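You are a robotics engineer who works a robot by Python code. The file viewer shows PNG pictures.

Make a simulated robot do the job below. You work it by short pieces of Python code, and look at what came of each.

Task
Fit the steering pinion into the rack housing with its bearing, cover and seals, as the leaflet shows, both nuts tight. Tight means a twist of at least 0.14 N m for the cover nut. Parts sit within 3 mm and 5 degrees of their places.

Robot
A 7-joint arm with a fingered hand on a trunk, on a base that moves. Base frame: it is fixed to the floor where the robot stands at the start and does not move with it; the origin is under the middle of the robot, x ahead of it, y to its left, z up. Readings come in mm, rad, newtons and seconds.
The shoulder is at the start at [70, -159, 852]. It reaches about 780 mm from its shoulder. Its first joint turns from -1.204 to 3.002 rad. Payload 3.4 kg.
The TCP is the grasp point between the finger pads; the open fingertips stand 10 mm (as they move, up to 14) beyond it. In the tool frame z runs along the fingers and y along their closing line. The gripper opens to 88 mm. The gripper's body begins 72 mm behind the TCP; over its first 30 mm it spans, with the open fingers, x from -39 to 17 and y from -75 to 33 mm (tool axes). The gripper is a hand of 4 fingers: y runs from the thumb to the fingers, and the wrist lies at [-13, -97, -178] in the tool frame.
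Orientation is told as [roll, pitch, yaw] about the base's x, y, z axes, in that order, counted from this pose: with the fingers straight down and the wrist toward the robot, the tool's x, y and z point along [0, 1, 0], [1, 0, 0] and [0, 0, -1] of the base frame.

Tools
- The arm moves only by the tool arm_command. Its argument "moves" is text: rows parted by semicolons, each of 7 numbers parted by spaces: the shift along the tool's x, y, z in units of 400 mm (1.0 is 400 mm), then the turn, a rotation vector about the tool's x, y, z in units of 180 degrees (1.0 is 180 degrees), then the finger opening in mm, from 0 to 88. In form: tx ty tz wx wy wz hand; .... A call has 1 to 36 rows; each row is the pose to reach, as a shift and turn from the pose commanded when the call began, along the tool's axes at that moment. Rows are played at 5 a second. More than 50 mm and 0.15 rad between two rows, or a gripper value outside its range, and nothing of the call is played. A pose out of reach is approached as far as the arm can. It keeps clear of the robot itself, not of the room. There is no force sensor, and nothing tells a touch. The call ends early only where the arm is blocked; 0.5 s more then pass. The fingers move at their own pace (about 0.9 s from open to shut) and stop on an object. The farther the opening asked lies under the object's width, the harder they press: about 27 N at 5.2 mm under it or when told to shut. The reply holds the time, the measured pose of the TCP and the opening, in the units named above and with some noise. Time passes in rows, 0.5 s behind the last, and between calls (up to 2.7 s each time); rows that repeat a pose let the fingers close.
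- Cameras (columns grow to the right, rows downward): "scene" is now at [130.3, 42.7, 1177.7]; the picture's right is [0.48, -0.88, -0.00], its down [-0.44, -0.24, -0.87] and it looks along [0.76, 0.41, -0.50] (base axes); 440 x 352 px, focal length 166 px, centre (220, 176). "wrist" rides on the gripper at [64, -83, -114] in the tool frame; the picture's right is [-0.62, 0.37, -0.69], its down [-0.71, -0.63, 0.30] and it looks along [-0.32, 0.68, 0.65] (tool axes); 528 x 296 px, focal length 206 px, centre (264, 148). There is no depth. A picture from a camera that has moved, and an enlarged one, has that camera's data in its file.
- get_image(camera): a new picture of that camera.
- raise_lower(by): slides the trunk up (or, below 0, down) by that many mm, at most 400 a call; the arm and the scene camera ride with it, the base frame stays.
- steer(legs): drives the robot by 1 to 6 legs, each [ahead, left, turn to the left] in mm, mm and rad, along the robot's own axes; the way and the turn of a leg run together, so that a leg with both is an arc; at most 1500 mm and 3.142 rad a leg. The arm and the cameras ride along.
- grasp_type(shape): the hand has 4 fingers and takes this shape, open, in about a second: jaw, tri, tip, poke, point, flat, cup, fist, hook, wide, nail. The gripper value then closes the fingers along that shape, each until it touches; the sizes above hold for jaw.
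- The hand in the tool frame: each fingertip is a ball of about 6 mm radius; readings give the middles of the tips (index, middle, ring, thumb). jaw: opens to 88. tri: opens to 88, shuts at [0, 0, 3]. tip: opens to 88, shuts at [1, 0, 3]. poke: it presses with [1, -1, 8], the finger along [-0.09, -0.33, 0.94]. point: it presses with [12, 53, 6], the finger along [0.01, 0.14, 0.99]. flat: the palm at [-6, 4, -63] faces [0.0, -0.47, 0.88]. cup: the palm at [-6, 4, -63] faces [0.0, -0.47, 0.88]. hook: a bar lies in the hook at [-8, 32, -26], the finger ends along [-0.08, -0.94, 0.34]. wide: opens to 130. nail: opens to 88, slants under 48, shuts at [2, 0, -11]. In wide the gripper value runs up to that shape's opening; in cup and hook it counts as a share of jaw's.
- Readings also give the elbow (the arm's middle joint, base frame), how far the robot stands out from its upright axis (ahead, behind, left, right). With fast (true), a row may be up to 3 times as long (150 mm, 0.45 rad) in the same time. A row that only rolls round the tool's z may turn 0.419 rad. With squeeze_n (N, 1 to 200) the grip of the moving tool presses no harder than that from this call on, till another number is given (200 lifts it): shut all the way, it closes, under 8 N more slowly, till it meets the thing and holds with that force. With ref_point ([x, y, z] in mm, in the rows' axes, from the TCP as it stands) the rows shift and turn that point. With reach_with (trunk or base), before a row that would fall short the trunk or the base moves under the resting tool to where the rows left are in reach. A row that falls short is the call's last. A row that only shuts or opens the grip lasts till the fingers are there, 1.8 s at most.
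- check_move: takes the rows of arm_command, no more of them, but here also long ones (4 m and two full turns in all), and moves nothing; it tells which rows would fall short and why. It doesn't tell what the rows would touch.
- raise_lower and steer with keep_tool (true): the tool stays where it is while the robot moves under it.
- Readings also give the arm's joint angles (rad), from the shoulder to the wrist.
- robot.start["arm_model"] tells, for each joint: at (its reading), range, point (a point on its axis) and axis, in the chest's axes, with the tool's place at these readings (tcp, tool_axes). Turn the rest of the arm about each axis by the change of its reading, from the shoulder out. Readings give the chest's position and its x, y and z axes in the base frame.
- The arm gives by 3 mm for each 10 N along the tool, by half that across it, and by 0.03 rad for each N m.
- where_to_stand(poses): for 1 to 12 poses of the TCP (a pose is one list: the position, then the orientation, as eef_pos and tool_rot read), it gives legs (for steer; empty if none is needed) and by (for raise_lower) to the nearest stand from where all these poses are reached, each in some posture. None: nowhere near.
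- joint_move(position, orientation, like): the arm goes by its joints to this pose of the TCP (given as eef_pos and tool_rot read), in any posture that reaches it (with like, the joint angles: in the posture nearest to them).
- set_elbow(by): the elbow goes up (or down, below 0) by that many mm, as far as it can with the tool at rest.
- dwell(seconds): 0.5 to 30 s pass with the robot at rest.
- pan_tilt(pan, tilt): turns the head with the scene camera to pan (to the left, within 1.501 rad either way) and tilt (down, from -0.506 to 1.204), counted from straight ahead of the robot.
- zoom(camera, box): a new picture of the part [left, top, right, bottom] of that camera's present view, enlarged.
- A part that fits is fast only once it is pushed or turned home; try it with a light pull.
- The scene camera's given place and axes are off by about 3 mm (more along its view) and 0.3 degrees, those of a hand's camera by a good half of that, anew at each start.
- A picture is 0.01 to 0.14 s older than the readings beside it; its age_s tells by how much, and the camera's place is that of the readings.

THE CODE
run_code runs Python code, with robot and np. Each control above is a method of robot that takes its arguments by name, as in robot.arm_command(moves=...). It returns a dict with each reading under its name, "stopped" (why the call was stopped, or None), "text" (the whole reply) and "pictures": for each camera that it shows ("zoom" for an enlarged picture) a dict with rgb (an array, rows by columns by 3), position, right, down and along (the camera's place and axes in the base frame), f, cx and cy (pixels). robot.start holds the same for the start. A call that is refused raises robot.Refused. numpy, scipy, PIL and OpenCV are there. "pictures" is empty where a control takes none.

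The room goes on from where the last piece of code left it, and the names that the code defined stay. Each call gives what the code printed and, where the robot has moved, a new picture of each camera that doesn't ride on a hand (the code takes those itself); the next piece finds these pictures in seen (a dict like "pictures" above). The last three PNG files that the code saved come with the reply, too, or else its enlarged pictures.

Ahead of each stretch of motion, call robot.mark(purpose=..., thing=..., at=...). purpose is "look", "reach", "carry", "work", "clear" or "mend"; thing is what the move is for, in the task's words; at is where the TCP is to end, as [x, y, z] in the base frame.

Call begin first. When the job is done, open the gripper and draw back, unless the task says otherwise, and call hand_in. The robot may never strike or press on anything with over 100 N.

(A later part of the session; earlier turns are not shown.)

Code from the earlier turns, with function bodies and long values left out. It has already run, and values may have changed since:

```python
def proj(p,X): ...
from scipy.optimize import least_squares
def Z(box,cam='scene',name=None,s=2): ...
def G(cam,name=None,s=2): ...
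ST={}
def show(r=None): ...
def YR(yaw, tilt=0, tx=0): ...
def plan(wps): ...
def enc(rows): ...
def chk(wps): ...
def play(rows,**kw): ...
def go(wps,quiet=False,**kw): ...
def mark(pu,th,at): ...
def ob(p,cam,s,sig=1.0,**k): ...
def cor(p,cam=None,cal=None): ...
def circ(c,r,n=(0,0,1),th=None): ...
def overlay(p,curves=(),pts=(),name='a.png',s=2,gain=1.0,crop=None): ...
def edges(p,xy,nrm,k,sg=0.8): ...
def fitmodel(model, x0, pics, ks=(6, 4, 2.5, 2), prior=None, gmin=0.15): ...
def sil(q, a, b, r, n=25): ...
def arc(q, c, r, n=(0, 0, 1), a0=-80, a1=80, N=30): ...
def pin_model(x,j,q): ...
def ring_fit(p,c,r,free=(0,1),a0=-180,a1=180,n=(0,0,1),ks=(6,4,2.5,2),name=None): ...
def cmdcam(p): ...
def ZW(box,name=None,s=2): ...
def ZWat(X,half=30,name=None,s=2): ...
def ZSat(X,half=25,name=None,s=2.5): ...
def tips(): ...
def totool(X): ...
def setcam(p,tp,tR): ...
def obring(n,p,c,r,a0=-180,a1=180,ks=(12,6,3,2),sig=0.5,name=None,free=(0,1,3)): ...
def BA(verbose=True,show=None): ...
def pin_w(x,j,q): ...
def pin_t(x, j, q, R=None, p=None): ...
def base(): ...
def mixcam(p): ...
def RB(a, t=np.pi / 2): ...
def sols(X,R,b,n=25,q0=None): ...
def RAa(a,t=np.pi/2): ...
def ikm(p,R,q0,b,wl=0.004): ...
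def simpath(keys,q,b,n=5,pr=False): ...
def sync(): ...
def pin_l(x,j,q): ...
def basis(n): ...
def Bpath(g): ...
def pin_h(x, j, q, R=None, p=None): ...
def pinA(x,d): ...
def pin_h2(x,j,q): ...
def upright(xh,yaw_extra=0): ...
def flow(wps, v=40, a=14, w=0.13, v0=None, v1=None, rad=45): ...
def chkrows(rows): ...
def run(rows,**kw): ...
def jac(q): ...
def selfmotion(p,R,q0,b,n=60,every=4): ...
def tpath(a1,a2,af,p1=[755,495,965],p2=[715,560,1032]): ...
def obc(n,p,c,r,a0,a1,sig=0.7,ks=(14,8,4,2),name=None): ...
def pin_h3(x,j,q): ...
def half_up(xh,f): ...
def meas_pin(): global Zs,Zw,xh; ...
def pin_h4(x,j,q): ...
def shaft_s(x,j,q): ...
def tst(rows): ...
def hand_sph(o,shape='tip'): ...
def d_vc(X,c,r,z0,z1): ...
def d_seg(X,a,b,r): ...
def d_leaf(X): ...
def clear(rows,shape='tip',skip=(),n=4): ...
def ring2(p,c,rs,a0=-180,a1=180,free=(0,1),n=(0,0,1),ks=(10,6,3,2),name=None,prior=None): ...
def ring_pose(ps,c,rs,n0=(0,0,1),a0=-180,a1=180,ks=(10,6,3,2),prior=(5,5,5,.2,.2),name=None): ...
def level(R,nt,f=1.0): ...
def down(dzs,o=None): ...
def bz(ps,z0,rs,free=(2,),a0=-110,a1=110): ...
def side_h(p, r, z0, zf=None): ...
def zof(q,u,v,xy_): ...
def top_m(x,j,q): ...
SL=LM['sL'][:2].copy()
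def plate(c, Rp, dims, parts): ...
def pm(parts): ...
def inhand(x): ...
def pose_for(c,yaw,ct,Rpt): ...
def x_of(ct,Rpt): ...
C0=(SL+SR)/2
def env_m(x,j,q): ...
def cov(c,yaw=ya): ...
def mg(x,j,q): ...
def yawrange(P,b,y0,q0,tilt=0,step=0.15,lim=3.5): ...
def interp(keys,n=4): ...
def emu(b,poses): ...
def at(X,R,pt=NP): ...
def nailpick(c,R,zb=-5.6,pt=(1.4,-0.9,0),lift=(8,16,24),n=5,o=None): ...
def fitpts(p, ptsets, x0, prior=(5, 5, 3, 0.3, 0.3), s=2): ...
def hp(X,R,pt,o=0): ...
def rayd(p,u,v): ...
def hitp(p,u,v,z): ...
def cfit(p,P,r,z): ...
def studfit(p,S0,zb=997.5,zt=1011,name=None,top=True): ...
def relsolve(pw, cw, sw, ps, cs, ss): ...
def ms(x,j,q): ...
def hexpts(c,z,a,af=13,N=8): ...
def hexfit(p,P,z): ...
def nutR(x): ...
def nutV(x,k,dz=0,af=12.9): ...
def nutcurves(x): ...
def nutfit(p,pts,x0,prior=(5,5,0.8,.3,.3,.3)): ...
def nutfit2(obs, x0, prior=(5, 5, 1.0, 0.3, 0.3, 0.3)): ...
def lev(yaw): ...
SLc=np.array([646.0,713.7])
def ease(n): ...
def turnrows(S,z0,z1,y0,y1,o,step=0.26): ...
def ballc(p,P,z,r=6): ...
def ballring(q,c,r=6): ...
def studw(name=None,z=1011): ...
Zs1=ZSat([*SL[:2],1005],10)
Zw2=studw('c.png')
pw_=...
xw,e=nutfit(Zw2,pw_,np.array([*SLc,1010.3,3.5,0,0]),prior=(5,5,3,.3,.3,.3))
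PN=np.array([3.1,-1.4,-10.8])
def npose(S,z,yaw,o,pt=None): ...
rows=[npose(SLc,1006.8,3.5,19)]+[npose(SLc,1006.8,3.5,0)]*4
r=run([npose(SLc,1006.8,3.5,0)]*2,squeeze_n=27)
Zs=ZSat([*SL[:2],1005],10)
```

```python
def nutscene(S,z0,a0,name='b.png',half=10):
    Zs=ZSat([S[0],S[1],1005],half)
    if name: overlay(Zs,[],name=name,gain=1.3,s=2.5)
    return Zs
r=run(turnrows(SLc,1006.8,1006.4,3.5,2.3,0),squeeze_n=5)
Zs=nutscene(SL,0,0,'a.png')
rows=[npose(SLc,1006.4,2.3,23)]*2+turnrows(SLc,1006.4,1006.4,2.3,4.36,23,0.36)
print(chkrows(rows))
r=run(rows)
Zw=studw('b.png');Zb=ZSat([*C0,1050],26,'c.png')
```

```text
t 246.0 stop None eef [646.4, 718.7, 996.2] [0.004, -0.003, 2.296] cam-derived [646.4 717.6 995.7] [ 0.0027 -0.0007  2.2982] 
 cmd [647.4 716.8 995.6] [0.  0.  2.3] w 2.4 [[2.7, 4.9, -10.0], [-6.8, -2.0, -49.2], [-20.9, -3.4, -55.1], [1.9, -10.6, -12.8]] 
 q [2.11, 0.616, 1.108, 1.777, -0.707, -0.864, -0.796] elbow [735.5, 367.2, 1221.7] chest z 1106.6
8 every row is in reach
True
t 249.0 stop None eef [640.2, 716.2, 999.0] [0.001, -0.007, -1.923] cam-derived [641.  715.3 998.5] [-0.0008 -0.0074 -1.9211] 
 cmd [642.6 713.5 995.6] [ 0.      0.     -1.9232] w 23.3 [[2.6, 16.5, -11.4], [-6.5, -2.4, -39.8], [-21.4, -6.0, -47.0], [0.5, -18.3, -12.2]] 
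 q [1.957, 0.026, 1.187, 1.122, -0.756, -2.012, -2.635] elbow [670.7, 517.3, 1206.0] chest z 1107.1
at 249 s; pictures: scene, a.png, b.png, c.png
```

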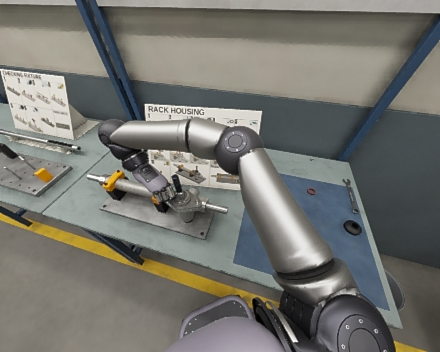

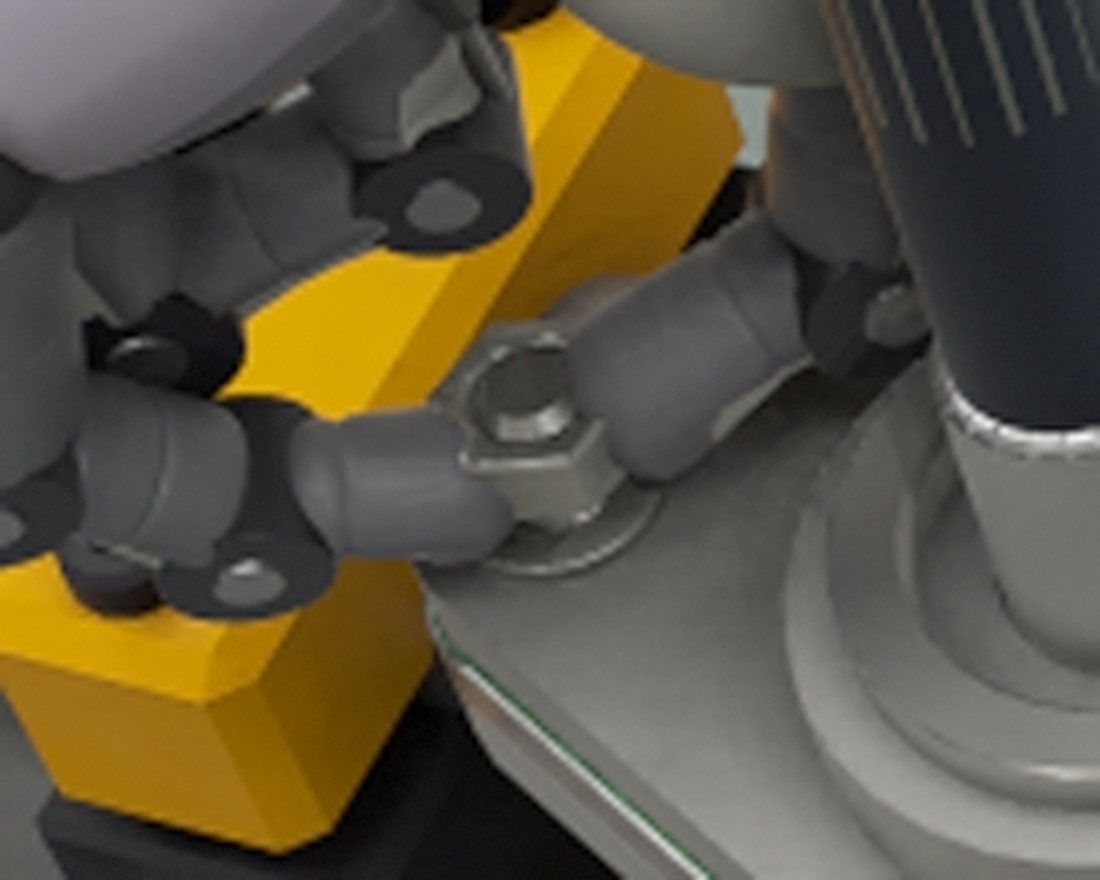

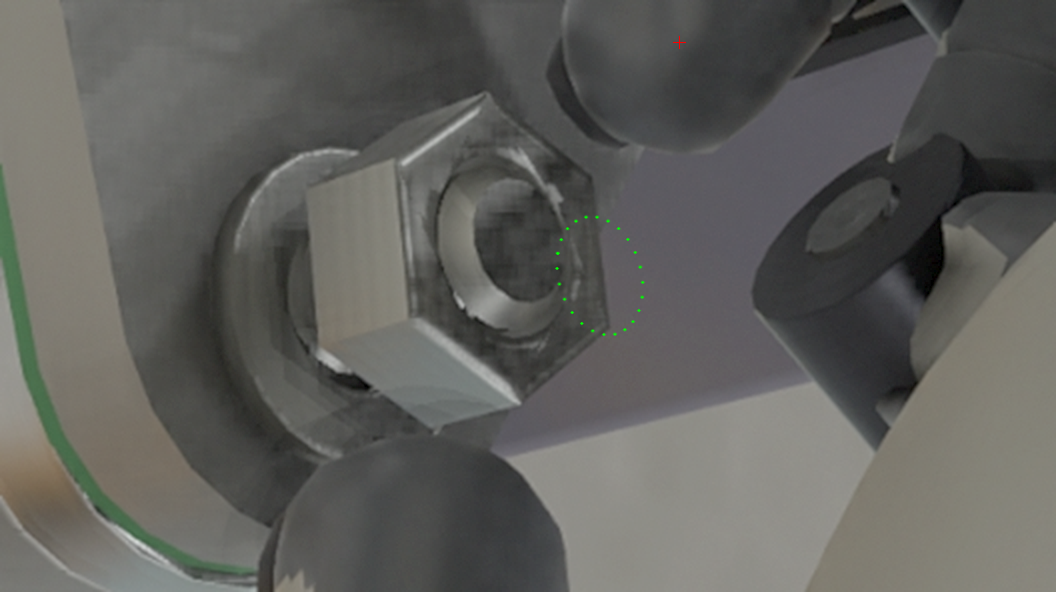

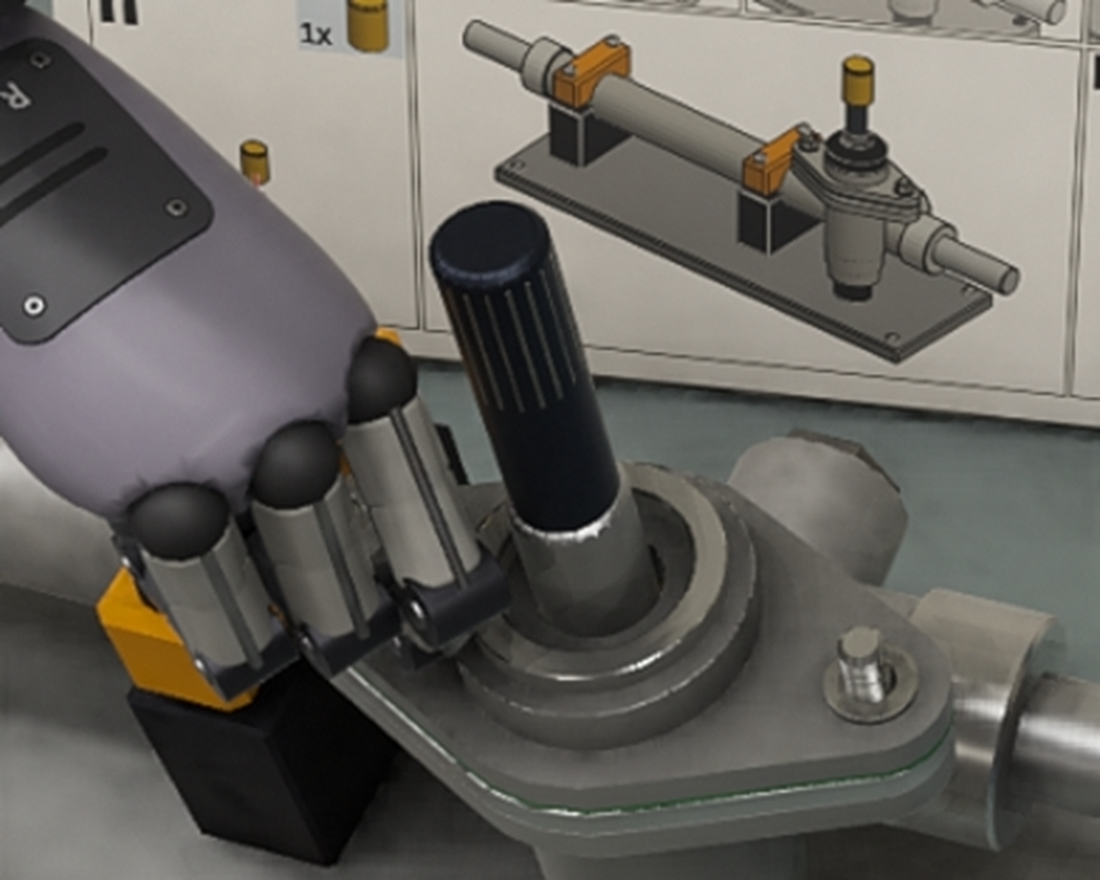

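```python
pw_=[(0,0,486,93),(5,0,592,178),(4,0,609,326),(3,0,520,404),(2,0,412,318),(1,0,398,163),(1,-6.5,308,188),(2,-6.5,320,346),(3,-6.5,436,431)]
xw,e=nutfit(Zw,pw_,np.array([*SLc,1008,4.5,0,0]),prior=(5,5,3,.3,.3,.3));print(xw.round(3),e,totool(xw[:3]))
ya_=xw[3]-np.pi/3
r=run(turnrows(SLc,1007.4,1006.6,4.36,ya_,21,0.3))
Zw=studw('a.png');Zs=nutscene(SL,0,0,'b.png')
```

```text
[ 648.57   712.27  1006.839    4.529    0.001    0.009] 2.4506983245818503 [  6.00582036  -0.94517721 -11.23896113]
t 250.3 stop None eef [643.1, 717.7, 996.8] [0.0, 0.0, -2.8] cam-derived [644.1 716.4 997.2] [ 0.0008  0.0005 -2.8006] 
 cmd [643.6 716.2 995.8] [ 0.      0.     -2.8018] w 20.8 [[2.7, 15.7, -9.9], [-7.3, -2.8, -38.9], [-21.4, -5.6, -45.8], [2.7, -16.9, -11.3]] 
 q [1.993, 0.232, 1.117, 1.241, -0.461, -1.637, -1.948] elbow [704.2, 472.7, 1209.8] chest z 1106.6
at 250 s; pictures: scene, a.png, b.png
```

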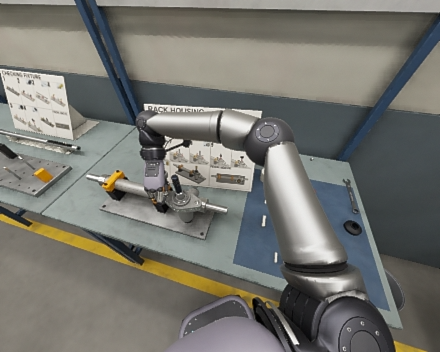

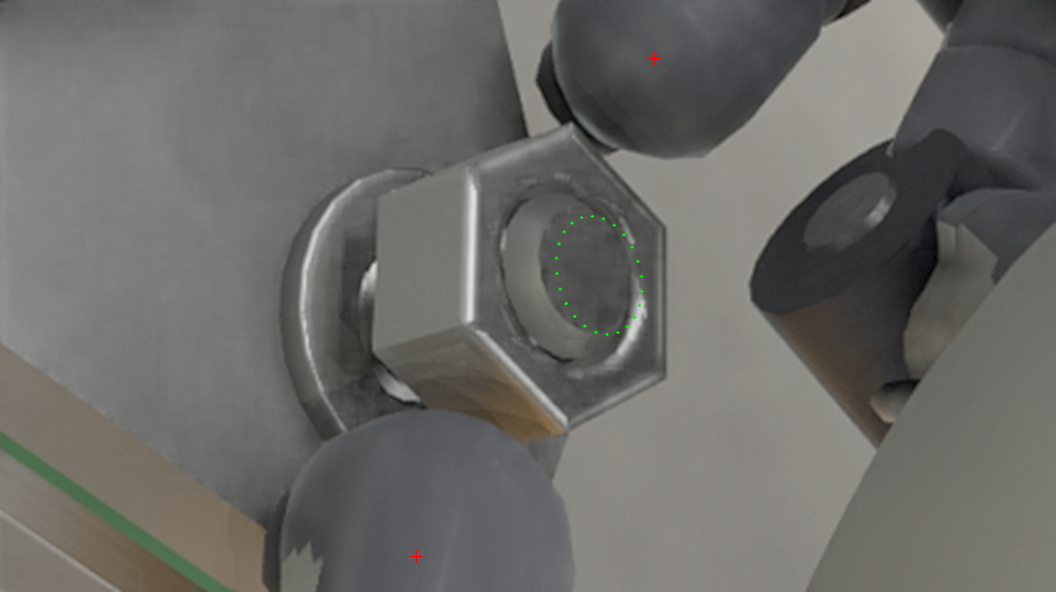

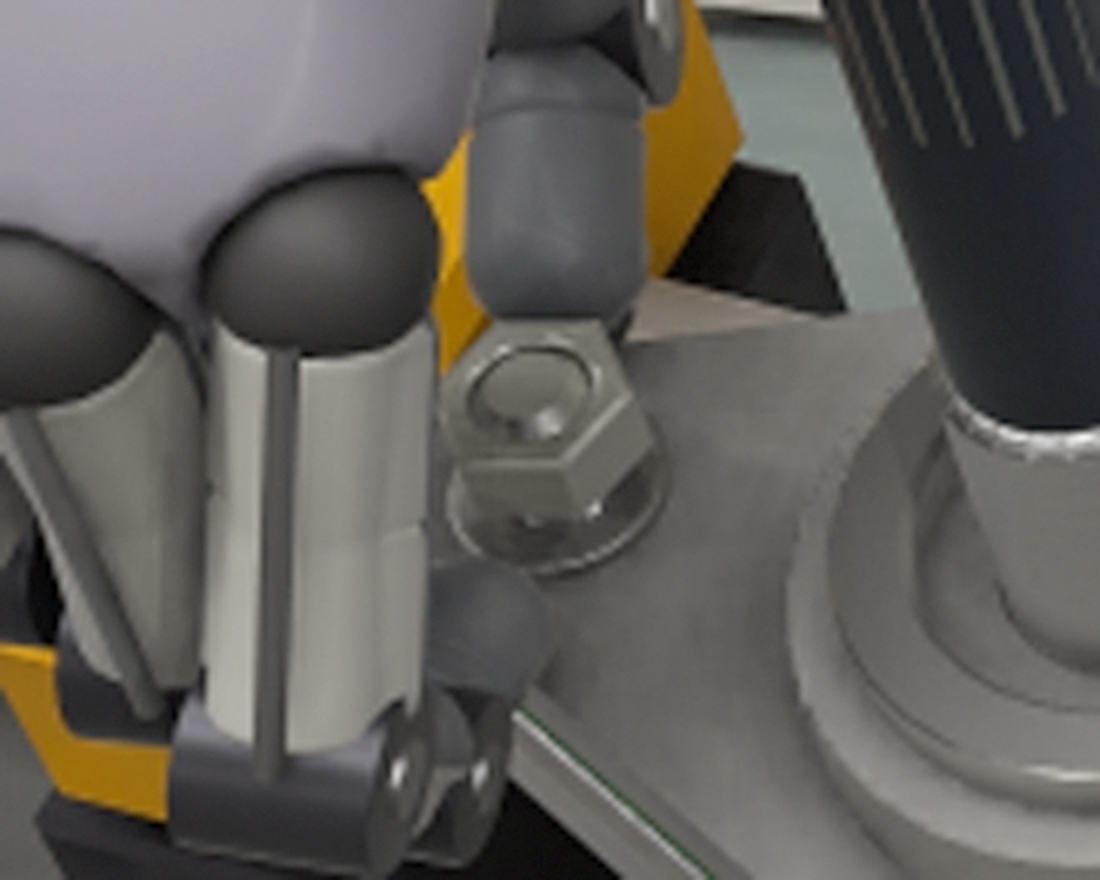

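```python
def stroke(S,z,dz,y0,y1,yn=None,o=20,back=True,step=0.29):
    # from open at y0: shut, turn to y1, open, swing back to yn
    rows=[npose(S,z,y0,0)]+turnrows(S,z,z-dz,y0,y1,0,step)+[npose(S,z-dz,y1,0)]
    if back:
        yn=y0 if yn is None else yn
        rows+=[npose(S,z-dz,y1,o)]+turnrows(S,z-dz,z-dz,y1,yn,o,0.34)+[npose(S,z-dz,yn,o)]
    return rows
zz=1006.1
rows=stroke(SLc,zz,0.2,ya_,2.45,3.9);zz-=0.2
rows2=stroke(SLc,zz,0.28,3.9,2.45);zz-=0.28
print(len(rows),len(rows2),chkrows(rows+rows2))
t0=ST['r']['t']
r=run(rows+rows2,squeeze_n=8)
Zw=studw('a.png');Zs=nutscene(SL,0,0,'b.png')
```

```text
27 every row is in reach
13 14 True
t 258.5 stop None eef [642.0, 717.7, 993.1] [-0.001, -0.004, -2.385] cam-derived [643.1 715.4 993.8] [-0.0024 -0.0015 -2.3849] 
 cmd [642.9 715.  994.8] [ 0.      0.     -2.3832] w 21.0 [[2.0, 16.0, -10.8], [-7.3, -2.2, -40.2], [-20.8, -5.9, -47.0], [2.7, -16.9, -11.3]] 
 q [1.965, 0.113, 1.14, 1.141, -0.565, -1.848, -2.272] elbow [687.5, 498.4, 1203.8] chest z 1107.0
at 259 s; pictures: scene, a.png, b.png
```

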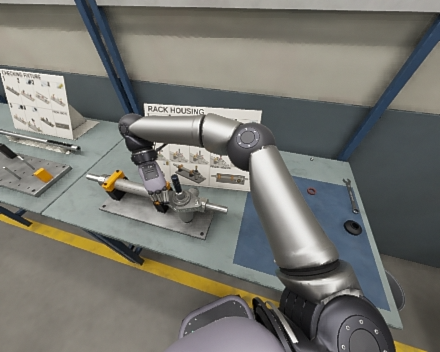

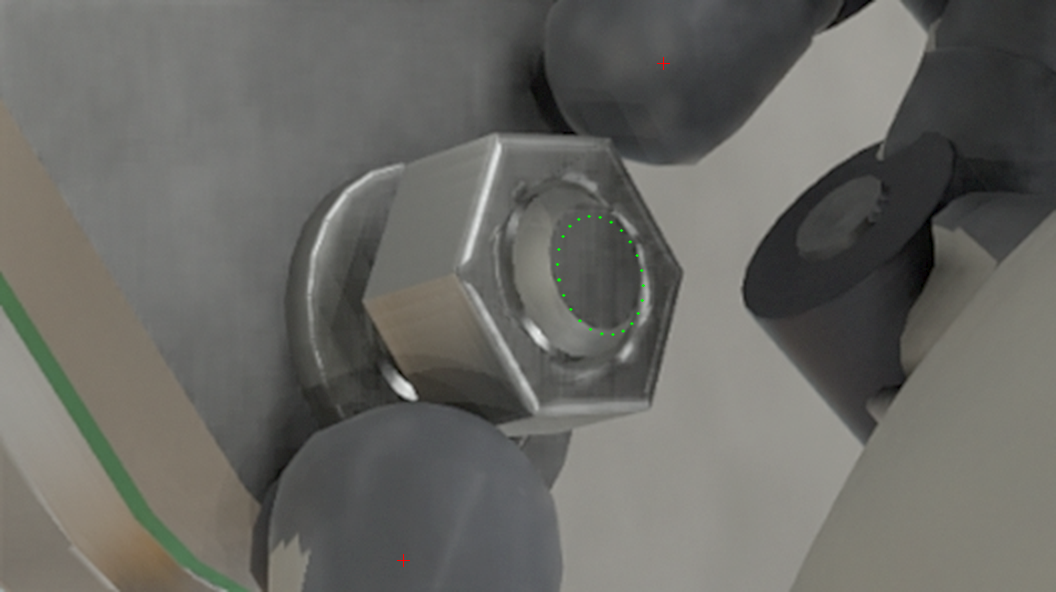

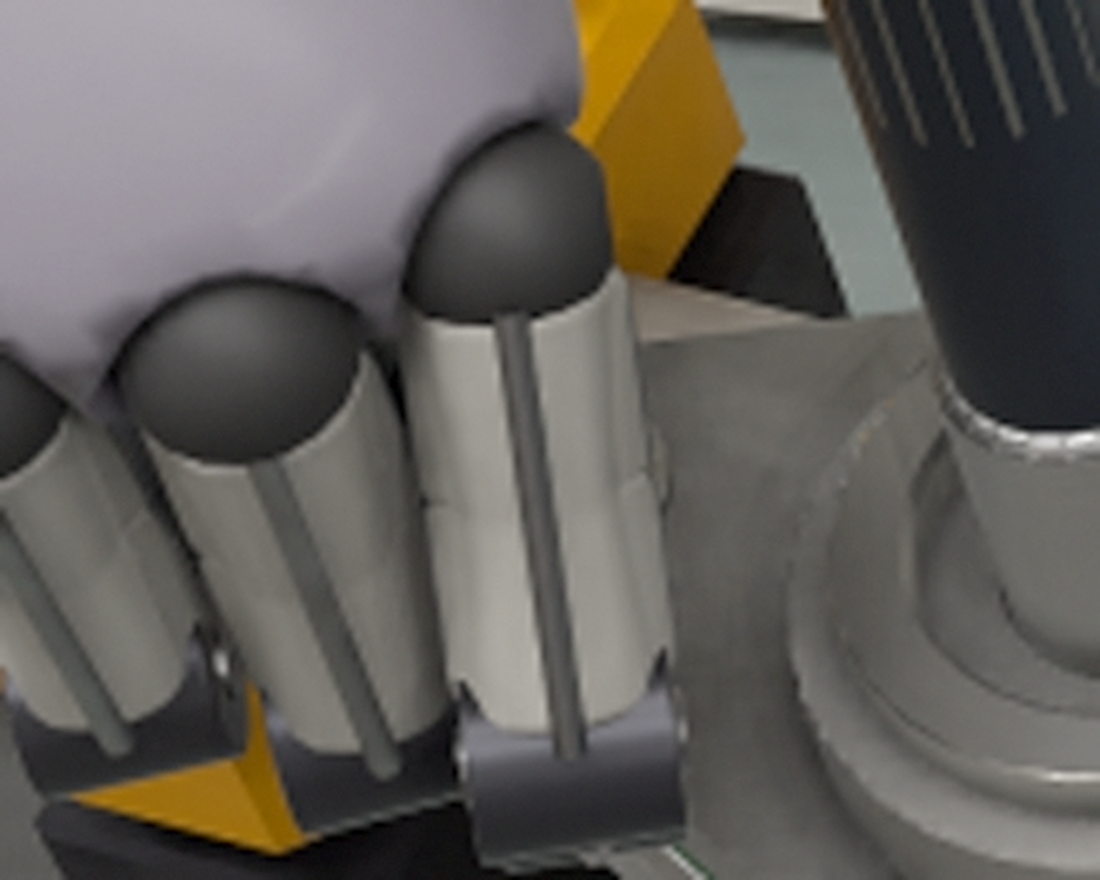

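```python
def strokes(S,n,y0,y1,dz=0.33,zmin=1003.9,sq=8):
    global zz
    for i in range(0,n,2):
        rows=[]
        for j in range(min(2,n-i)):
            d=min(dz,max(0,zz-zmin));rows+=stroke(S,zz,d,y0,y1);zz-=d
        r=play(rows,squeeze_n=sq)
        if ST['bad']: break
    show(r);return r
r=strokes(SLc,4,3.9,2.45)
Zw=studw('a.png');print(zz)
```

```text
t 276.8 stop None eef [642.9, 717.7, 993.2] [0.004, -0.006, -2.383] cam-derived [643.1 715.8 994.4] [ 0.0013 -0.0043 -2.3833] 
 cmd [642.9 715.  993.5] [ 0.      0.     -2.3832] w 21.2 [[2.2, 16.3, -10.1], [-7.3, -2.2, -40.2], [-20.8, -5.9, -47.0], [1.8, -15.9, -11.3]] 
 q [1.955, 0.11, 1.157, 1.126, -0.578, -1.866, -2.267] elbow [686.2, 505.3, 1202.6] chest z 1104.1
1004.2999999999998
at 277 s; pictures: scene, a.png
```

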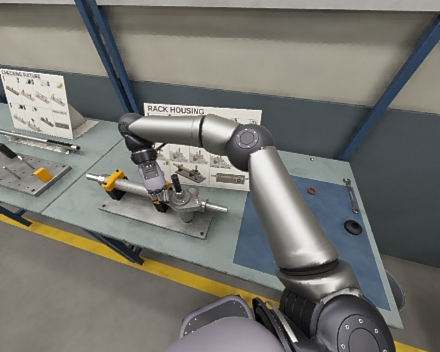

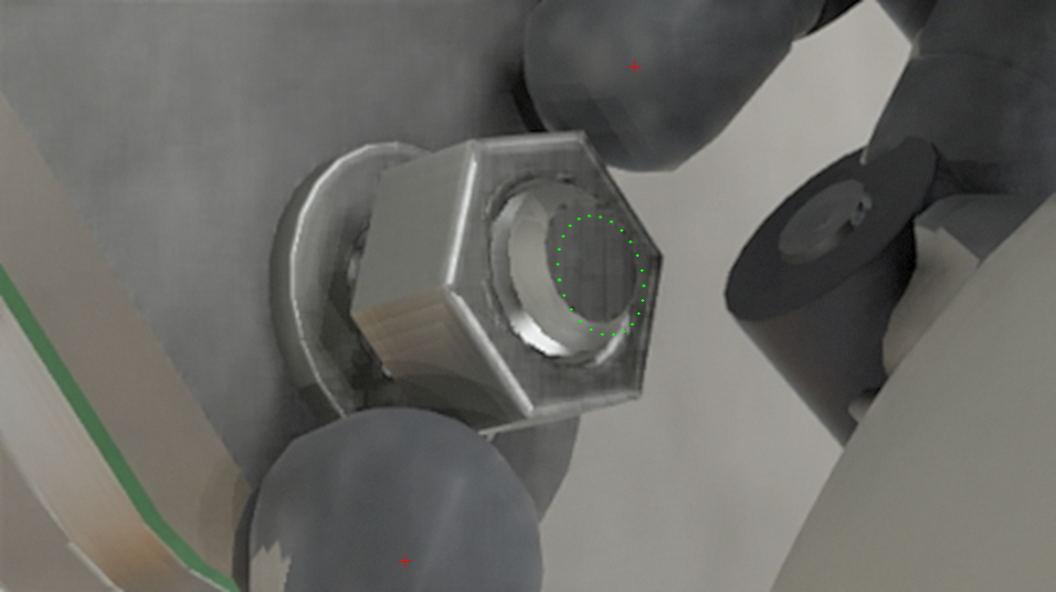

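```python
def gapfit(p,verts,top,wash,a0,S):
    q=cor(p)
    def f(z):
        x=np.array([z[0],z[1],z[2],z[3],0,0]);out=[(proj(q,nutV(x,k,dz))*2-[u,v])/2.0 for k,dz,u,v in verts]
        out.append([(np.linalg.norm(hitp(p,u,v,z[4])[:2]-z[:2])-z[6])/0.1 for u,v in top])
        out.append([(np.linalg.norm(hitp(p,u,v,z[5])[:2]-z[:2]-z[7:9])-7.75)/0.15 for u,v in wash])
        out.append([(z[4]-1011)/1.0,(z[6]-2.85)/0.1,z[7]/0.3,z[8]/0.3])
        return np.concatenate(out)
    r=least_squares(f,[S[0],S[1],1008,a0,1011,999,2.85,0,0]);z=r.x
    print('xy',z[:2].round(2),'nut top under stud top %.2f'%(z[4]-z[2]),'gap %.2f'%(z[2]-6.5-z[5]),'yaw %.3f'%z[3],'stud z %.1f'%z[4],'stud-washer %.1f'%(z[4]-z[5]),'res %.1f'%np.abs(r.fun).max());return z
z=gapfit(Zw,[(0,0,583,131),(5,0,662,258),(4,0,640,397),(3,0,530,414),(2,0,447,287),(1,0,472,143),(1,-6.5,382,172),(2,-6.5,352,313)],[(547,245),(553,212),(578,195),(612,215),(637,265),(630,305),(603,322),(568,298)],[(293,270),(300,220),(330,172),(385,145),(300,335),(320,385)],3.5,SLc)
```

```text
xy [645.93 712.86] nut top under stud top 2.39 gap 3.46 yaw 3.683 stud z 1010.6 stud-washer 12.3 res 2.1
at 277 s; pictures: none, as the robot has not moved
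```

```python
def stroke(S,z,dz,y0,y1,yn=None,o=20,back=True,step=0.31):
    rows=[npose(S,z,y0,0)]+turnrows(S,z,z-dz,y0,y1,0,step)+[npose(S,z-dz,y1,0)]
    if back:
        yn=y0 if yn is None else yn
        rows+=[npose(S,z-dz,y1,o)]+turnrows(S,z-dz,z-dz,y1,yn,o,0.34)+[npose(S,z-dz,yn,o)]
    return rows
zz=1004.6
rows=[npose(SLc,zz,3.68,20)]+stroke(SLc,zz,0.1,3.68,2.45,3.62)+stroke(SLc,zz-.1,0.1,3.62,2.45)
r=play(rows,squeeze_n=8);zz-=0.2
r=strokes(SLc,4,3.62,2.45,dz=0.1)
Zw=studw('a.png')
r=strokes(SLc,6,3.62,2.45,dz=0.1)
Zw=studw('b.png');Zs=nutscene(SL,0,0,'c.png')
```

```text
t 298.1 stop None eef [641.5, 720.1, 993.6] [-0.003, -0.002, -2.662] cam-derived [641.8 718.7 994.1] [-0.0055 -0.0016 -2.6605] 
 cmd [643.3 715.8 993.2] [ 0.      0.     -2.6632] w 20.9 [[1.9, 17.4, -10.7], [-7.3, -2.2, -40.2], [-20.8, -5.9, -47.0], [2.6, -16.5, -11.7]] 
 q [1.939, 0.199, 1.185, 1.192, -0.539, -1.728, -2.032] elbow [701.3, 481.9, 1200.5] chest z 1107.6
t 320.2 stop None eef [640.9, 718.5, 993.0] [0.001, -0.003, -2.664] cam-derived [642.  717.4 994.7] [ 0.0021 -0.0003 -2.6633] 
 cmd [643.3 715.8 993.1] [ 0.      0.     -2.6632] w 21.0 [[2.1, 17.5, -11.0], [-7.2, -3.1, -39.7], [-20.8, -5.9, -47.0], [1.4, -16.6, -12.1]] 
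 q [1.915, 0.211, 1.229, 1.199, -0.576, -1.742, -2.0] elbow [704.0, 481.9, 1193.4] chest z 1106.9
at 320 s; pictures: scene, a.png, b.png, c.png
```

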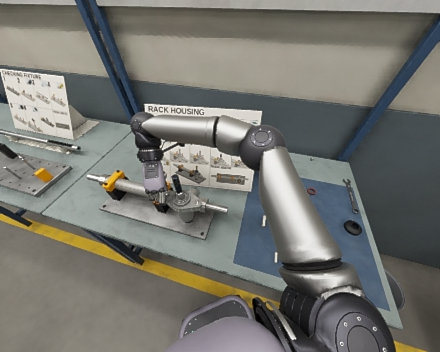

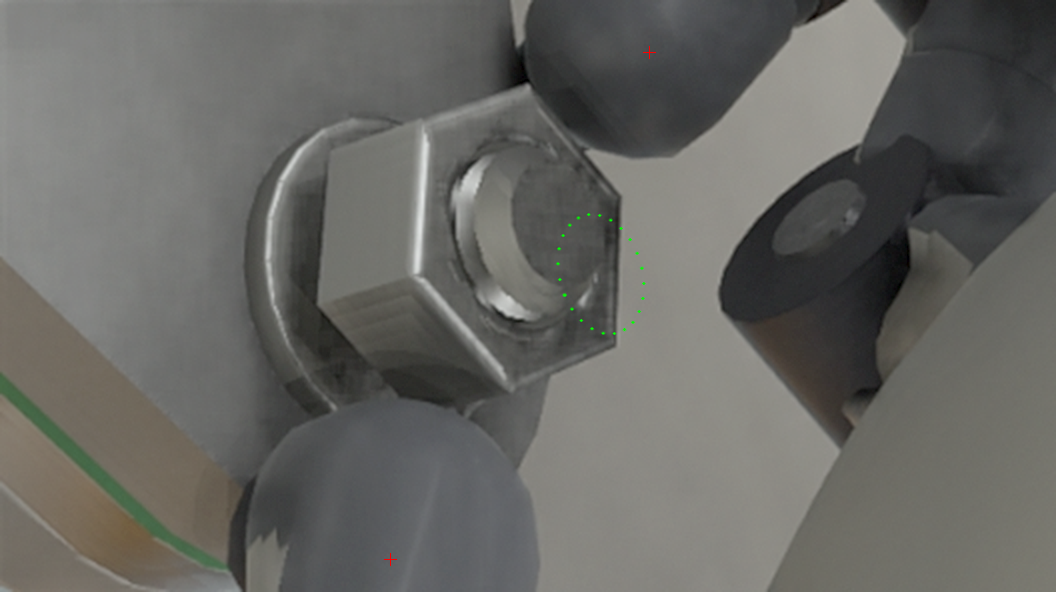

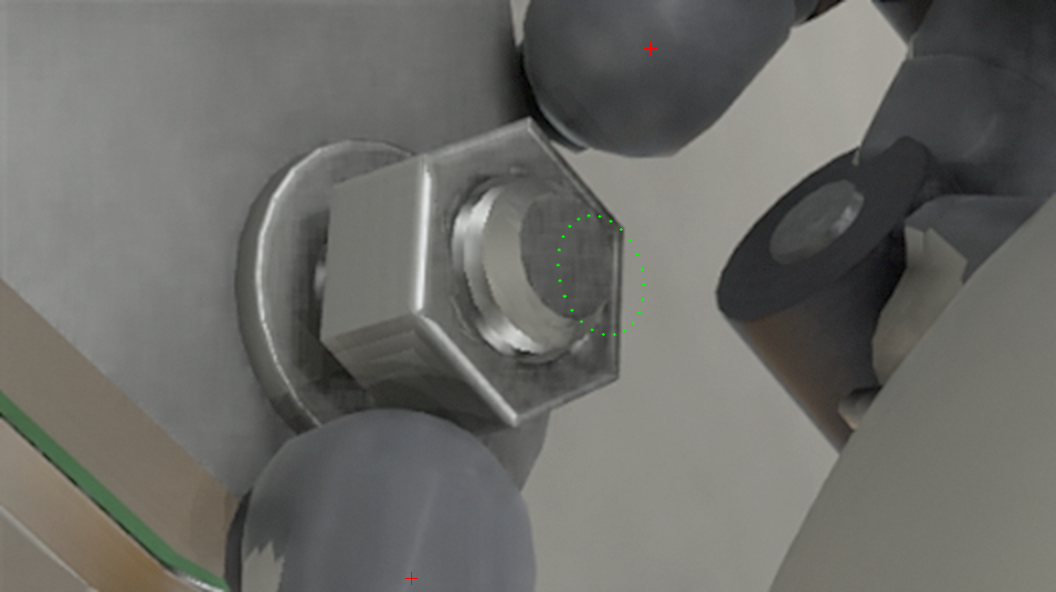

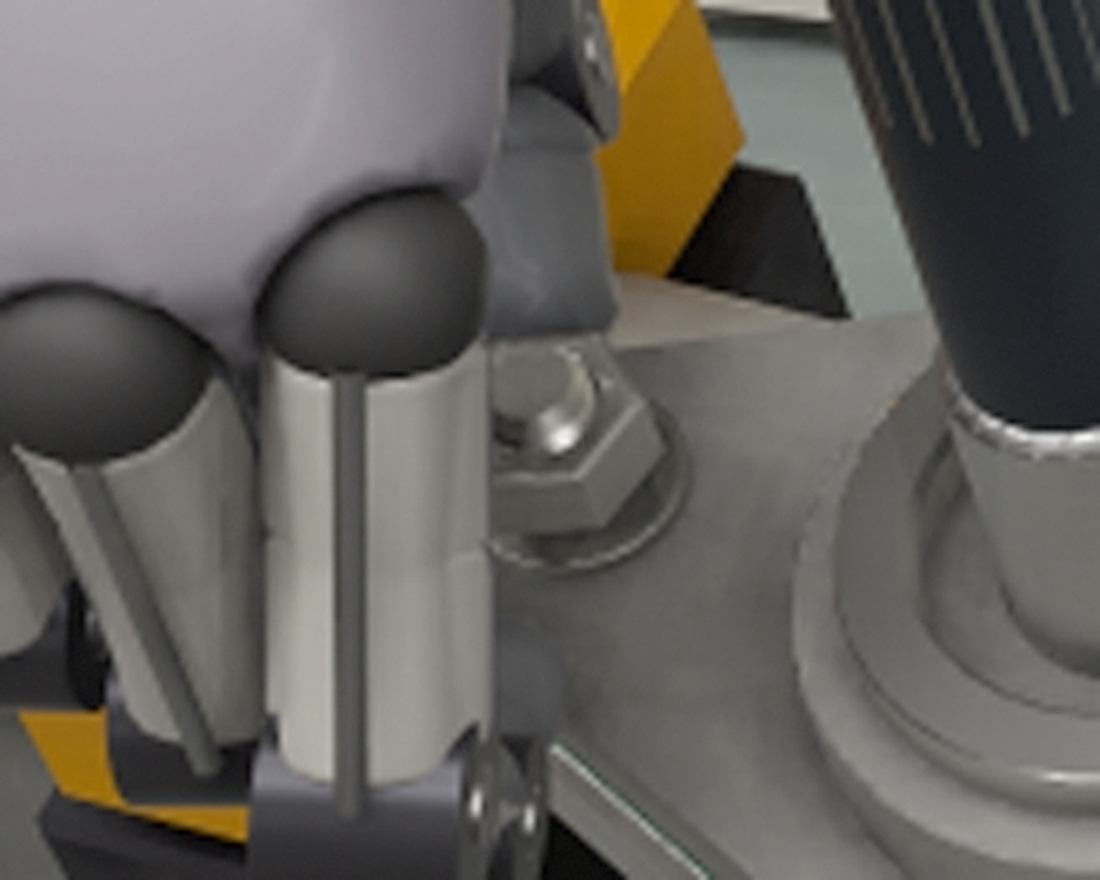

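```python
z=gapfit(Zw,[(0,0,530,118),(5,0,624,227),(4,0,619,376),(3,0,515,424),(2,0,416,311),(1,0,425,156),(1,-6.5,332,185),(2,-6.5,321,338)],[(521,245),(528,210),(552,193),(585,210),(612,260),(603,300),(578,318),(542,295)],[(258,275),(265,220),(295,168),(350,142),(265,335),(290,390)],3.6,SLc)
print(totool([z[0],z[1],1004]))
Zs=Z(list(np.r_[proj(cor(G('scene')),[*SL[:2],1003])-[7.5,6],proj(cor(G('scene')),[*SL[:2],1003])+[7.5,6]]),'scene','c.png',2.5)
```

```text
xy [647.85 712.03] nut top under stud top 2.91 gap 3.29 yaw 3.577 stud z 1011.2 stud-washer 12.7 res 2.0
[  5.43544994  -2.27071059 -10.9       ]
at 320 s; pictures: c.png
```

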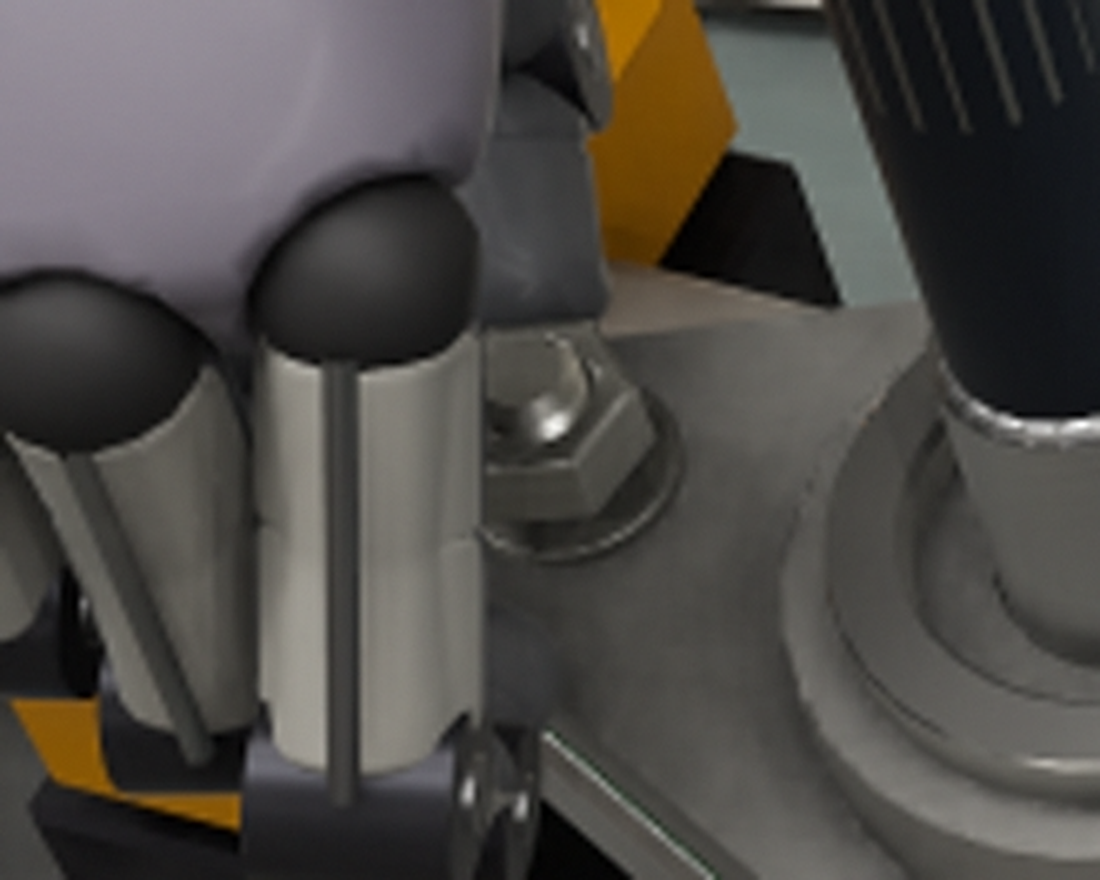

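```python
zz=1005.5;SLc=np.array([646.5,713.3])
r=run([npose(SLc,zz+0.4,3.58,20),npose(SLc,zz,3.58,20)])
Zw0=studw('a.png')
r=run([npose(SLc,zz,3.58,0)],squeeze_n=8)
Zw1=studw('b.png')
r=run(turnrows(SLc,zz,zz,3.58,2.8,0,0.26))
Zw2=studw('c.png')
```

```text
t 320.7 stop None eef [642.5, 718.4, 993.2] [0.006, -0.003, -2.697] cam-derived [641.7 717.3 995.8] [ 0.0028 -0.0011 -2.6991] 
 cmd [643.9 715.5 994.7] [ 0.      0.     -2.7032] w 21.0 [[2.1, 17.5, -11.0], [-7.2, -3.1, -39.7], [-20.8, -5.9, -47.0], [2.0, -17.1, -11.3]] 
 q [1.918, 0.222, 1.225, 1.208, -0.567, -1.726, -1.974] elbow [708.3, 482.5, 1195.3] chest z 1106.8
t 322.9 stop None eef [645.9, 716.9, 995.7] [0.001, -0.001, -2.698] cam-derived [644.3 716.6 995.2] [ 0.0008 -0.0015 -2.6979] 
 cmd [643.9 715.5 994.7] [ 0.      0.     -2.7032] w 7.8 [[3.0, 6.8, -13.1], [-7.3, -3.5, -47.7], [-21.1, -6.4, -52.6], [1.5, -9.0, -11.7]] 
 q [1.92, 0.223, 1.225, 1.204, -0.567, -1.728, -1.976] elbow [708.2, 479.4, 1194.4] chest z 1107.7
t 324.3 stop None eef [646.1, 717.9, 994.1] [0.001, -0.001, 2.793] cam-derived [646.4 717.  995. ] [ 0.001  -0.0001  2.7941] 
 cmd [646.2 716.7 994.7] [0.  0.  2.8] w 6.9 [[4.2, 7.2, -11.7], [-6.9, -1.4, -49.0], [-21.8, -3.8, -55.4], [0.6, -9.3, -11.7]] 
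 q [2.054, 0.469, 1.107, 1.538, -0.483, -1.182, -1.368] elbow [728.4, 408.0, 1216.8] chest z 1107.8
at 324 s; pictures: scene, a.png, b.png, c.png
```

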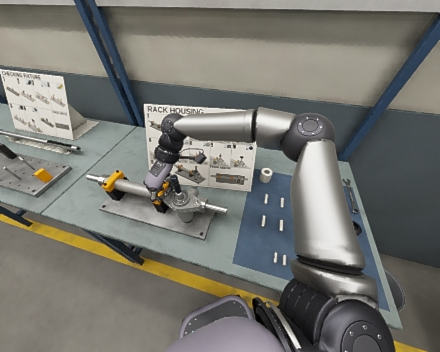

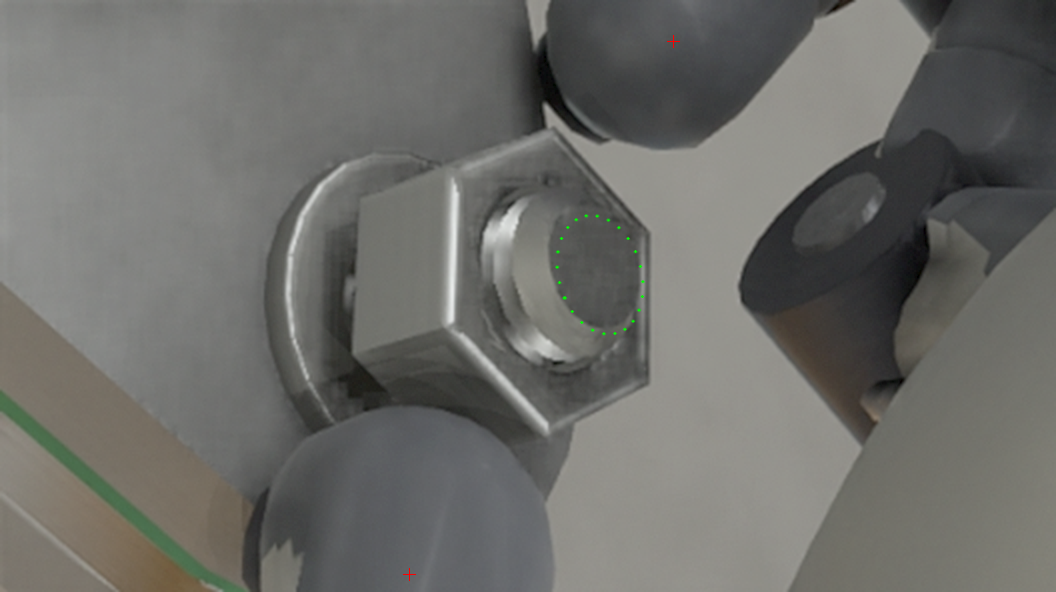

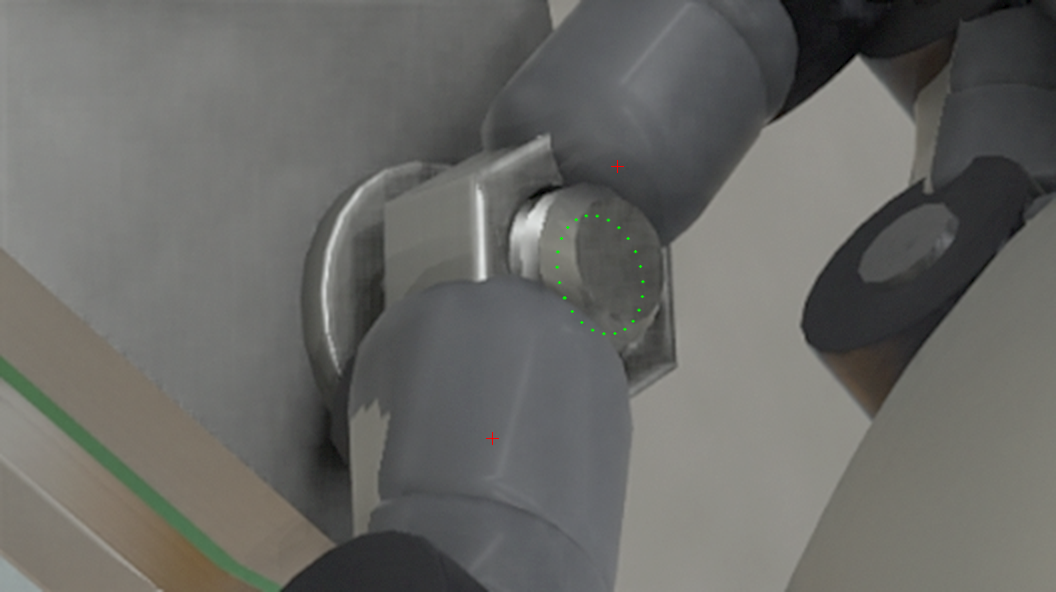

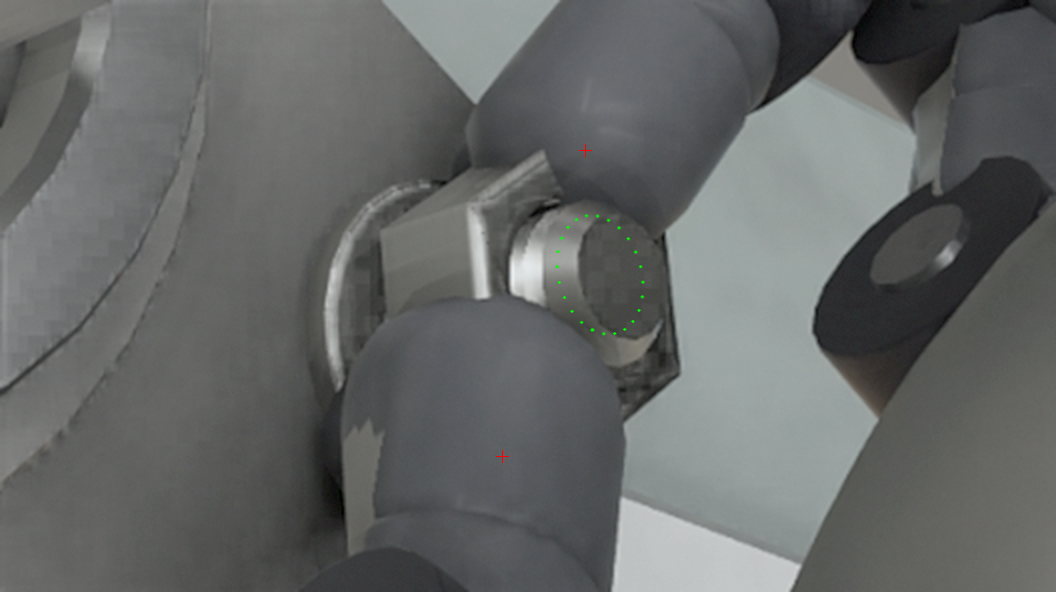

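```python
PN=np.array([2.7,-0.7,-10.8]);SLc=np.array([646.3,713.8])
def stroke(S,z,dz,y0,y1,yn=None,o=26,back=True,step=0.29,hold=2):
    rows=[npose(S,z,y0,0)]*(1+hold)+turnrows(S,z,z-dz,y0,y1,0,step)+[npose(S,z-dz,y1,0)]
    if back:
        yn=y0 if yn is None else yn
        rows+=[npose(S,z-dz,y1,o)]+turnrows(S,z-dz,z-dz,y1,yn,o,0.32)+[npose(S,z-dz,yn,o)]
    return rows
rows=turnrows(SLc,zz,zz,2.8,2.45,0)+[npose(SLc,zz,2.45,0),npose(SLc,zz,2.45,26)]+turnrows(SLc,zz,zz,2.45,3.6,26,0.32)+[npose(SLc,zz,3.6,26)]
r=run(rows);Zw0=studw('a.png')
r=run(stroke(SLc,zz,0,3.6,2.45)*2);Zw1=studw('b.png')
```

```text
t 328.1 stop None eef [643.9, 716.1, 995.8] [-0.001, -0.003, -2.682] cam-derived [645.4 715.5 995. ] [-0.0023 -0.0019 -2.6832] 
 cmd [644.5 715.9 994.7] [ 0.      0.     -2.6832] w 25.9 [[0.6, 19.5, -11.1], [-7.7, -3.2, -40.0], [-21.6, -5.4, -46.8], [1.1, -18.9, -11.2]] 
 q [1.932, 0.22, 1.208, 1.206, -0.555, -1.73, -1.998] elbow [706.1, 478.7, 1196.7] chest z 1106.7
t 337.8 stop None eef [644.1, 718.7, 994.9] [-0.005, -0.004, -2.683] cam-derived [642.9 716.2 994.2] [-0.0053 -0.0037 -2.6815] 
 cmd [644.5 715.9 994.7] [ 0.      0.     -2.6832] w 26.8 [[0.6, 19.3, -9.5], [-7.7, -3.2, -40.0], [-21.6, -5.4, -46.8], [0.7, -21.0, -12.0]] 
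 q [1.925, 0.22, 1.216, 1.203, -0.56, -1.73, -1.995] elbow [707.2, 480.6, 1194.8] chest z 1106.8
at 338 s; pictures: scene, a.png, b.png
```

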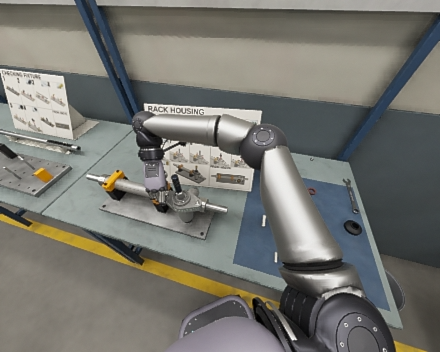

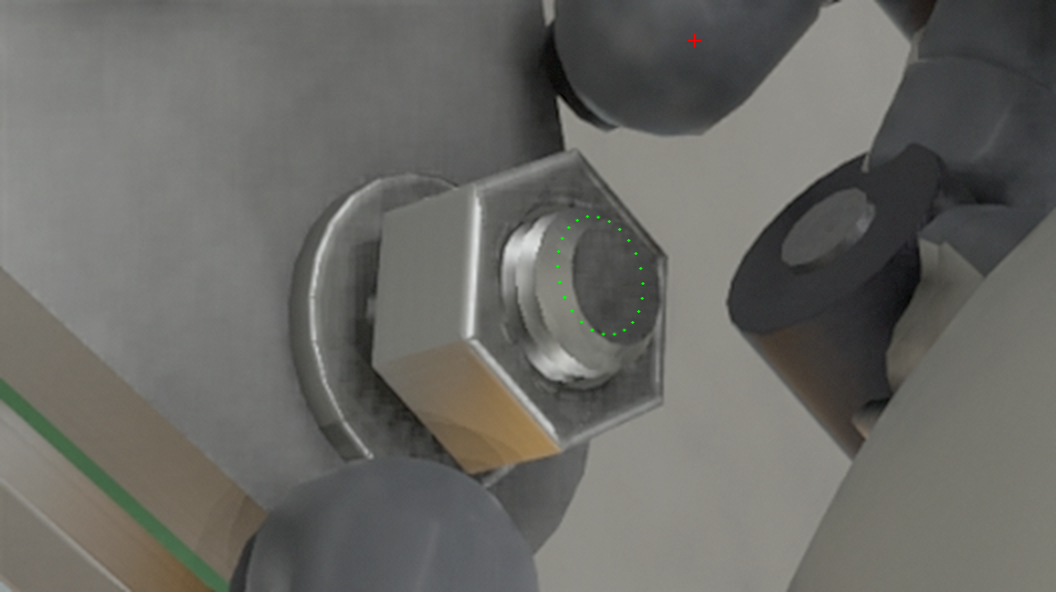

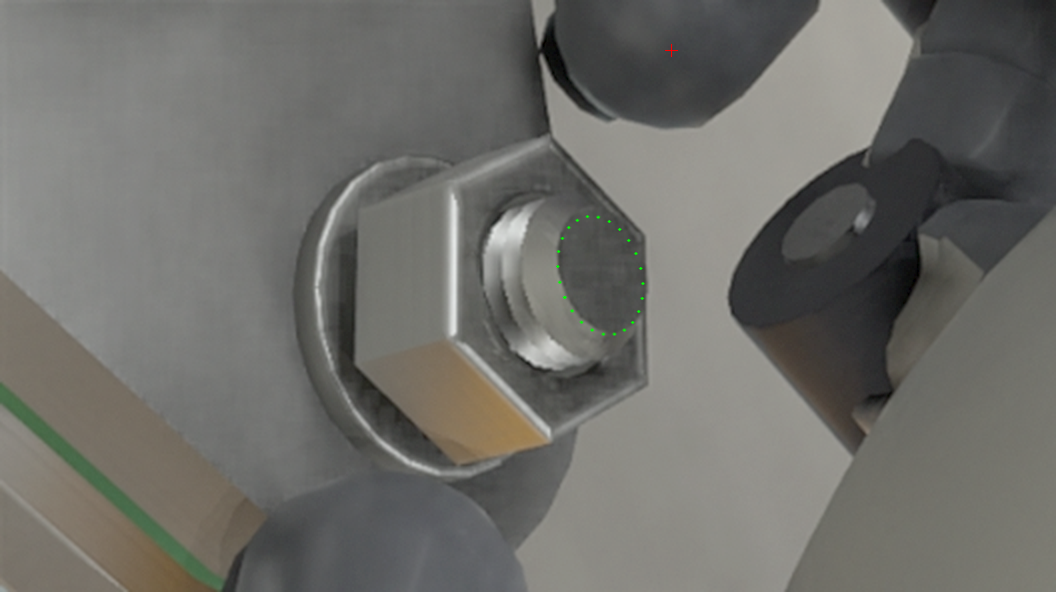

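```python
for i in range(3): r=play(stroke(SLc,zz,0,3.6,2.45)*2)
show(r);Zw=studw('b.png')
```

```text
t 368.2 stop None eef [644.0, 717.9, 995.0] [-0.003, 0.001, -2.681] cam-derived [643.8 717.1 994.6] [ 0.0001  0.0013 -2.6792] 
 cmd [644.5 715.9 994.7] [ 0.      0.     -2.6832] w 27.5 [[1.1, 20.3, -10.2], [-7.7, -3.2, -40.0], [-20.8, -6.1, -46.5], [0.6, -19.9, -12.6]] 
 q [1.909, 0.222, 1.246, 1.197, -0.586, -1.745, -1.984] elbow [706.9, 479.0, 1192.6] chest z 1104.3
at 368 s; pictures: scene, b.png
```

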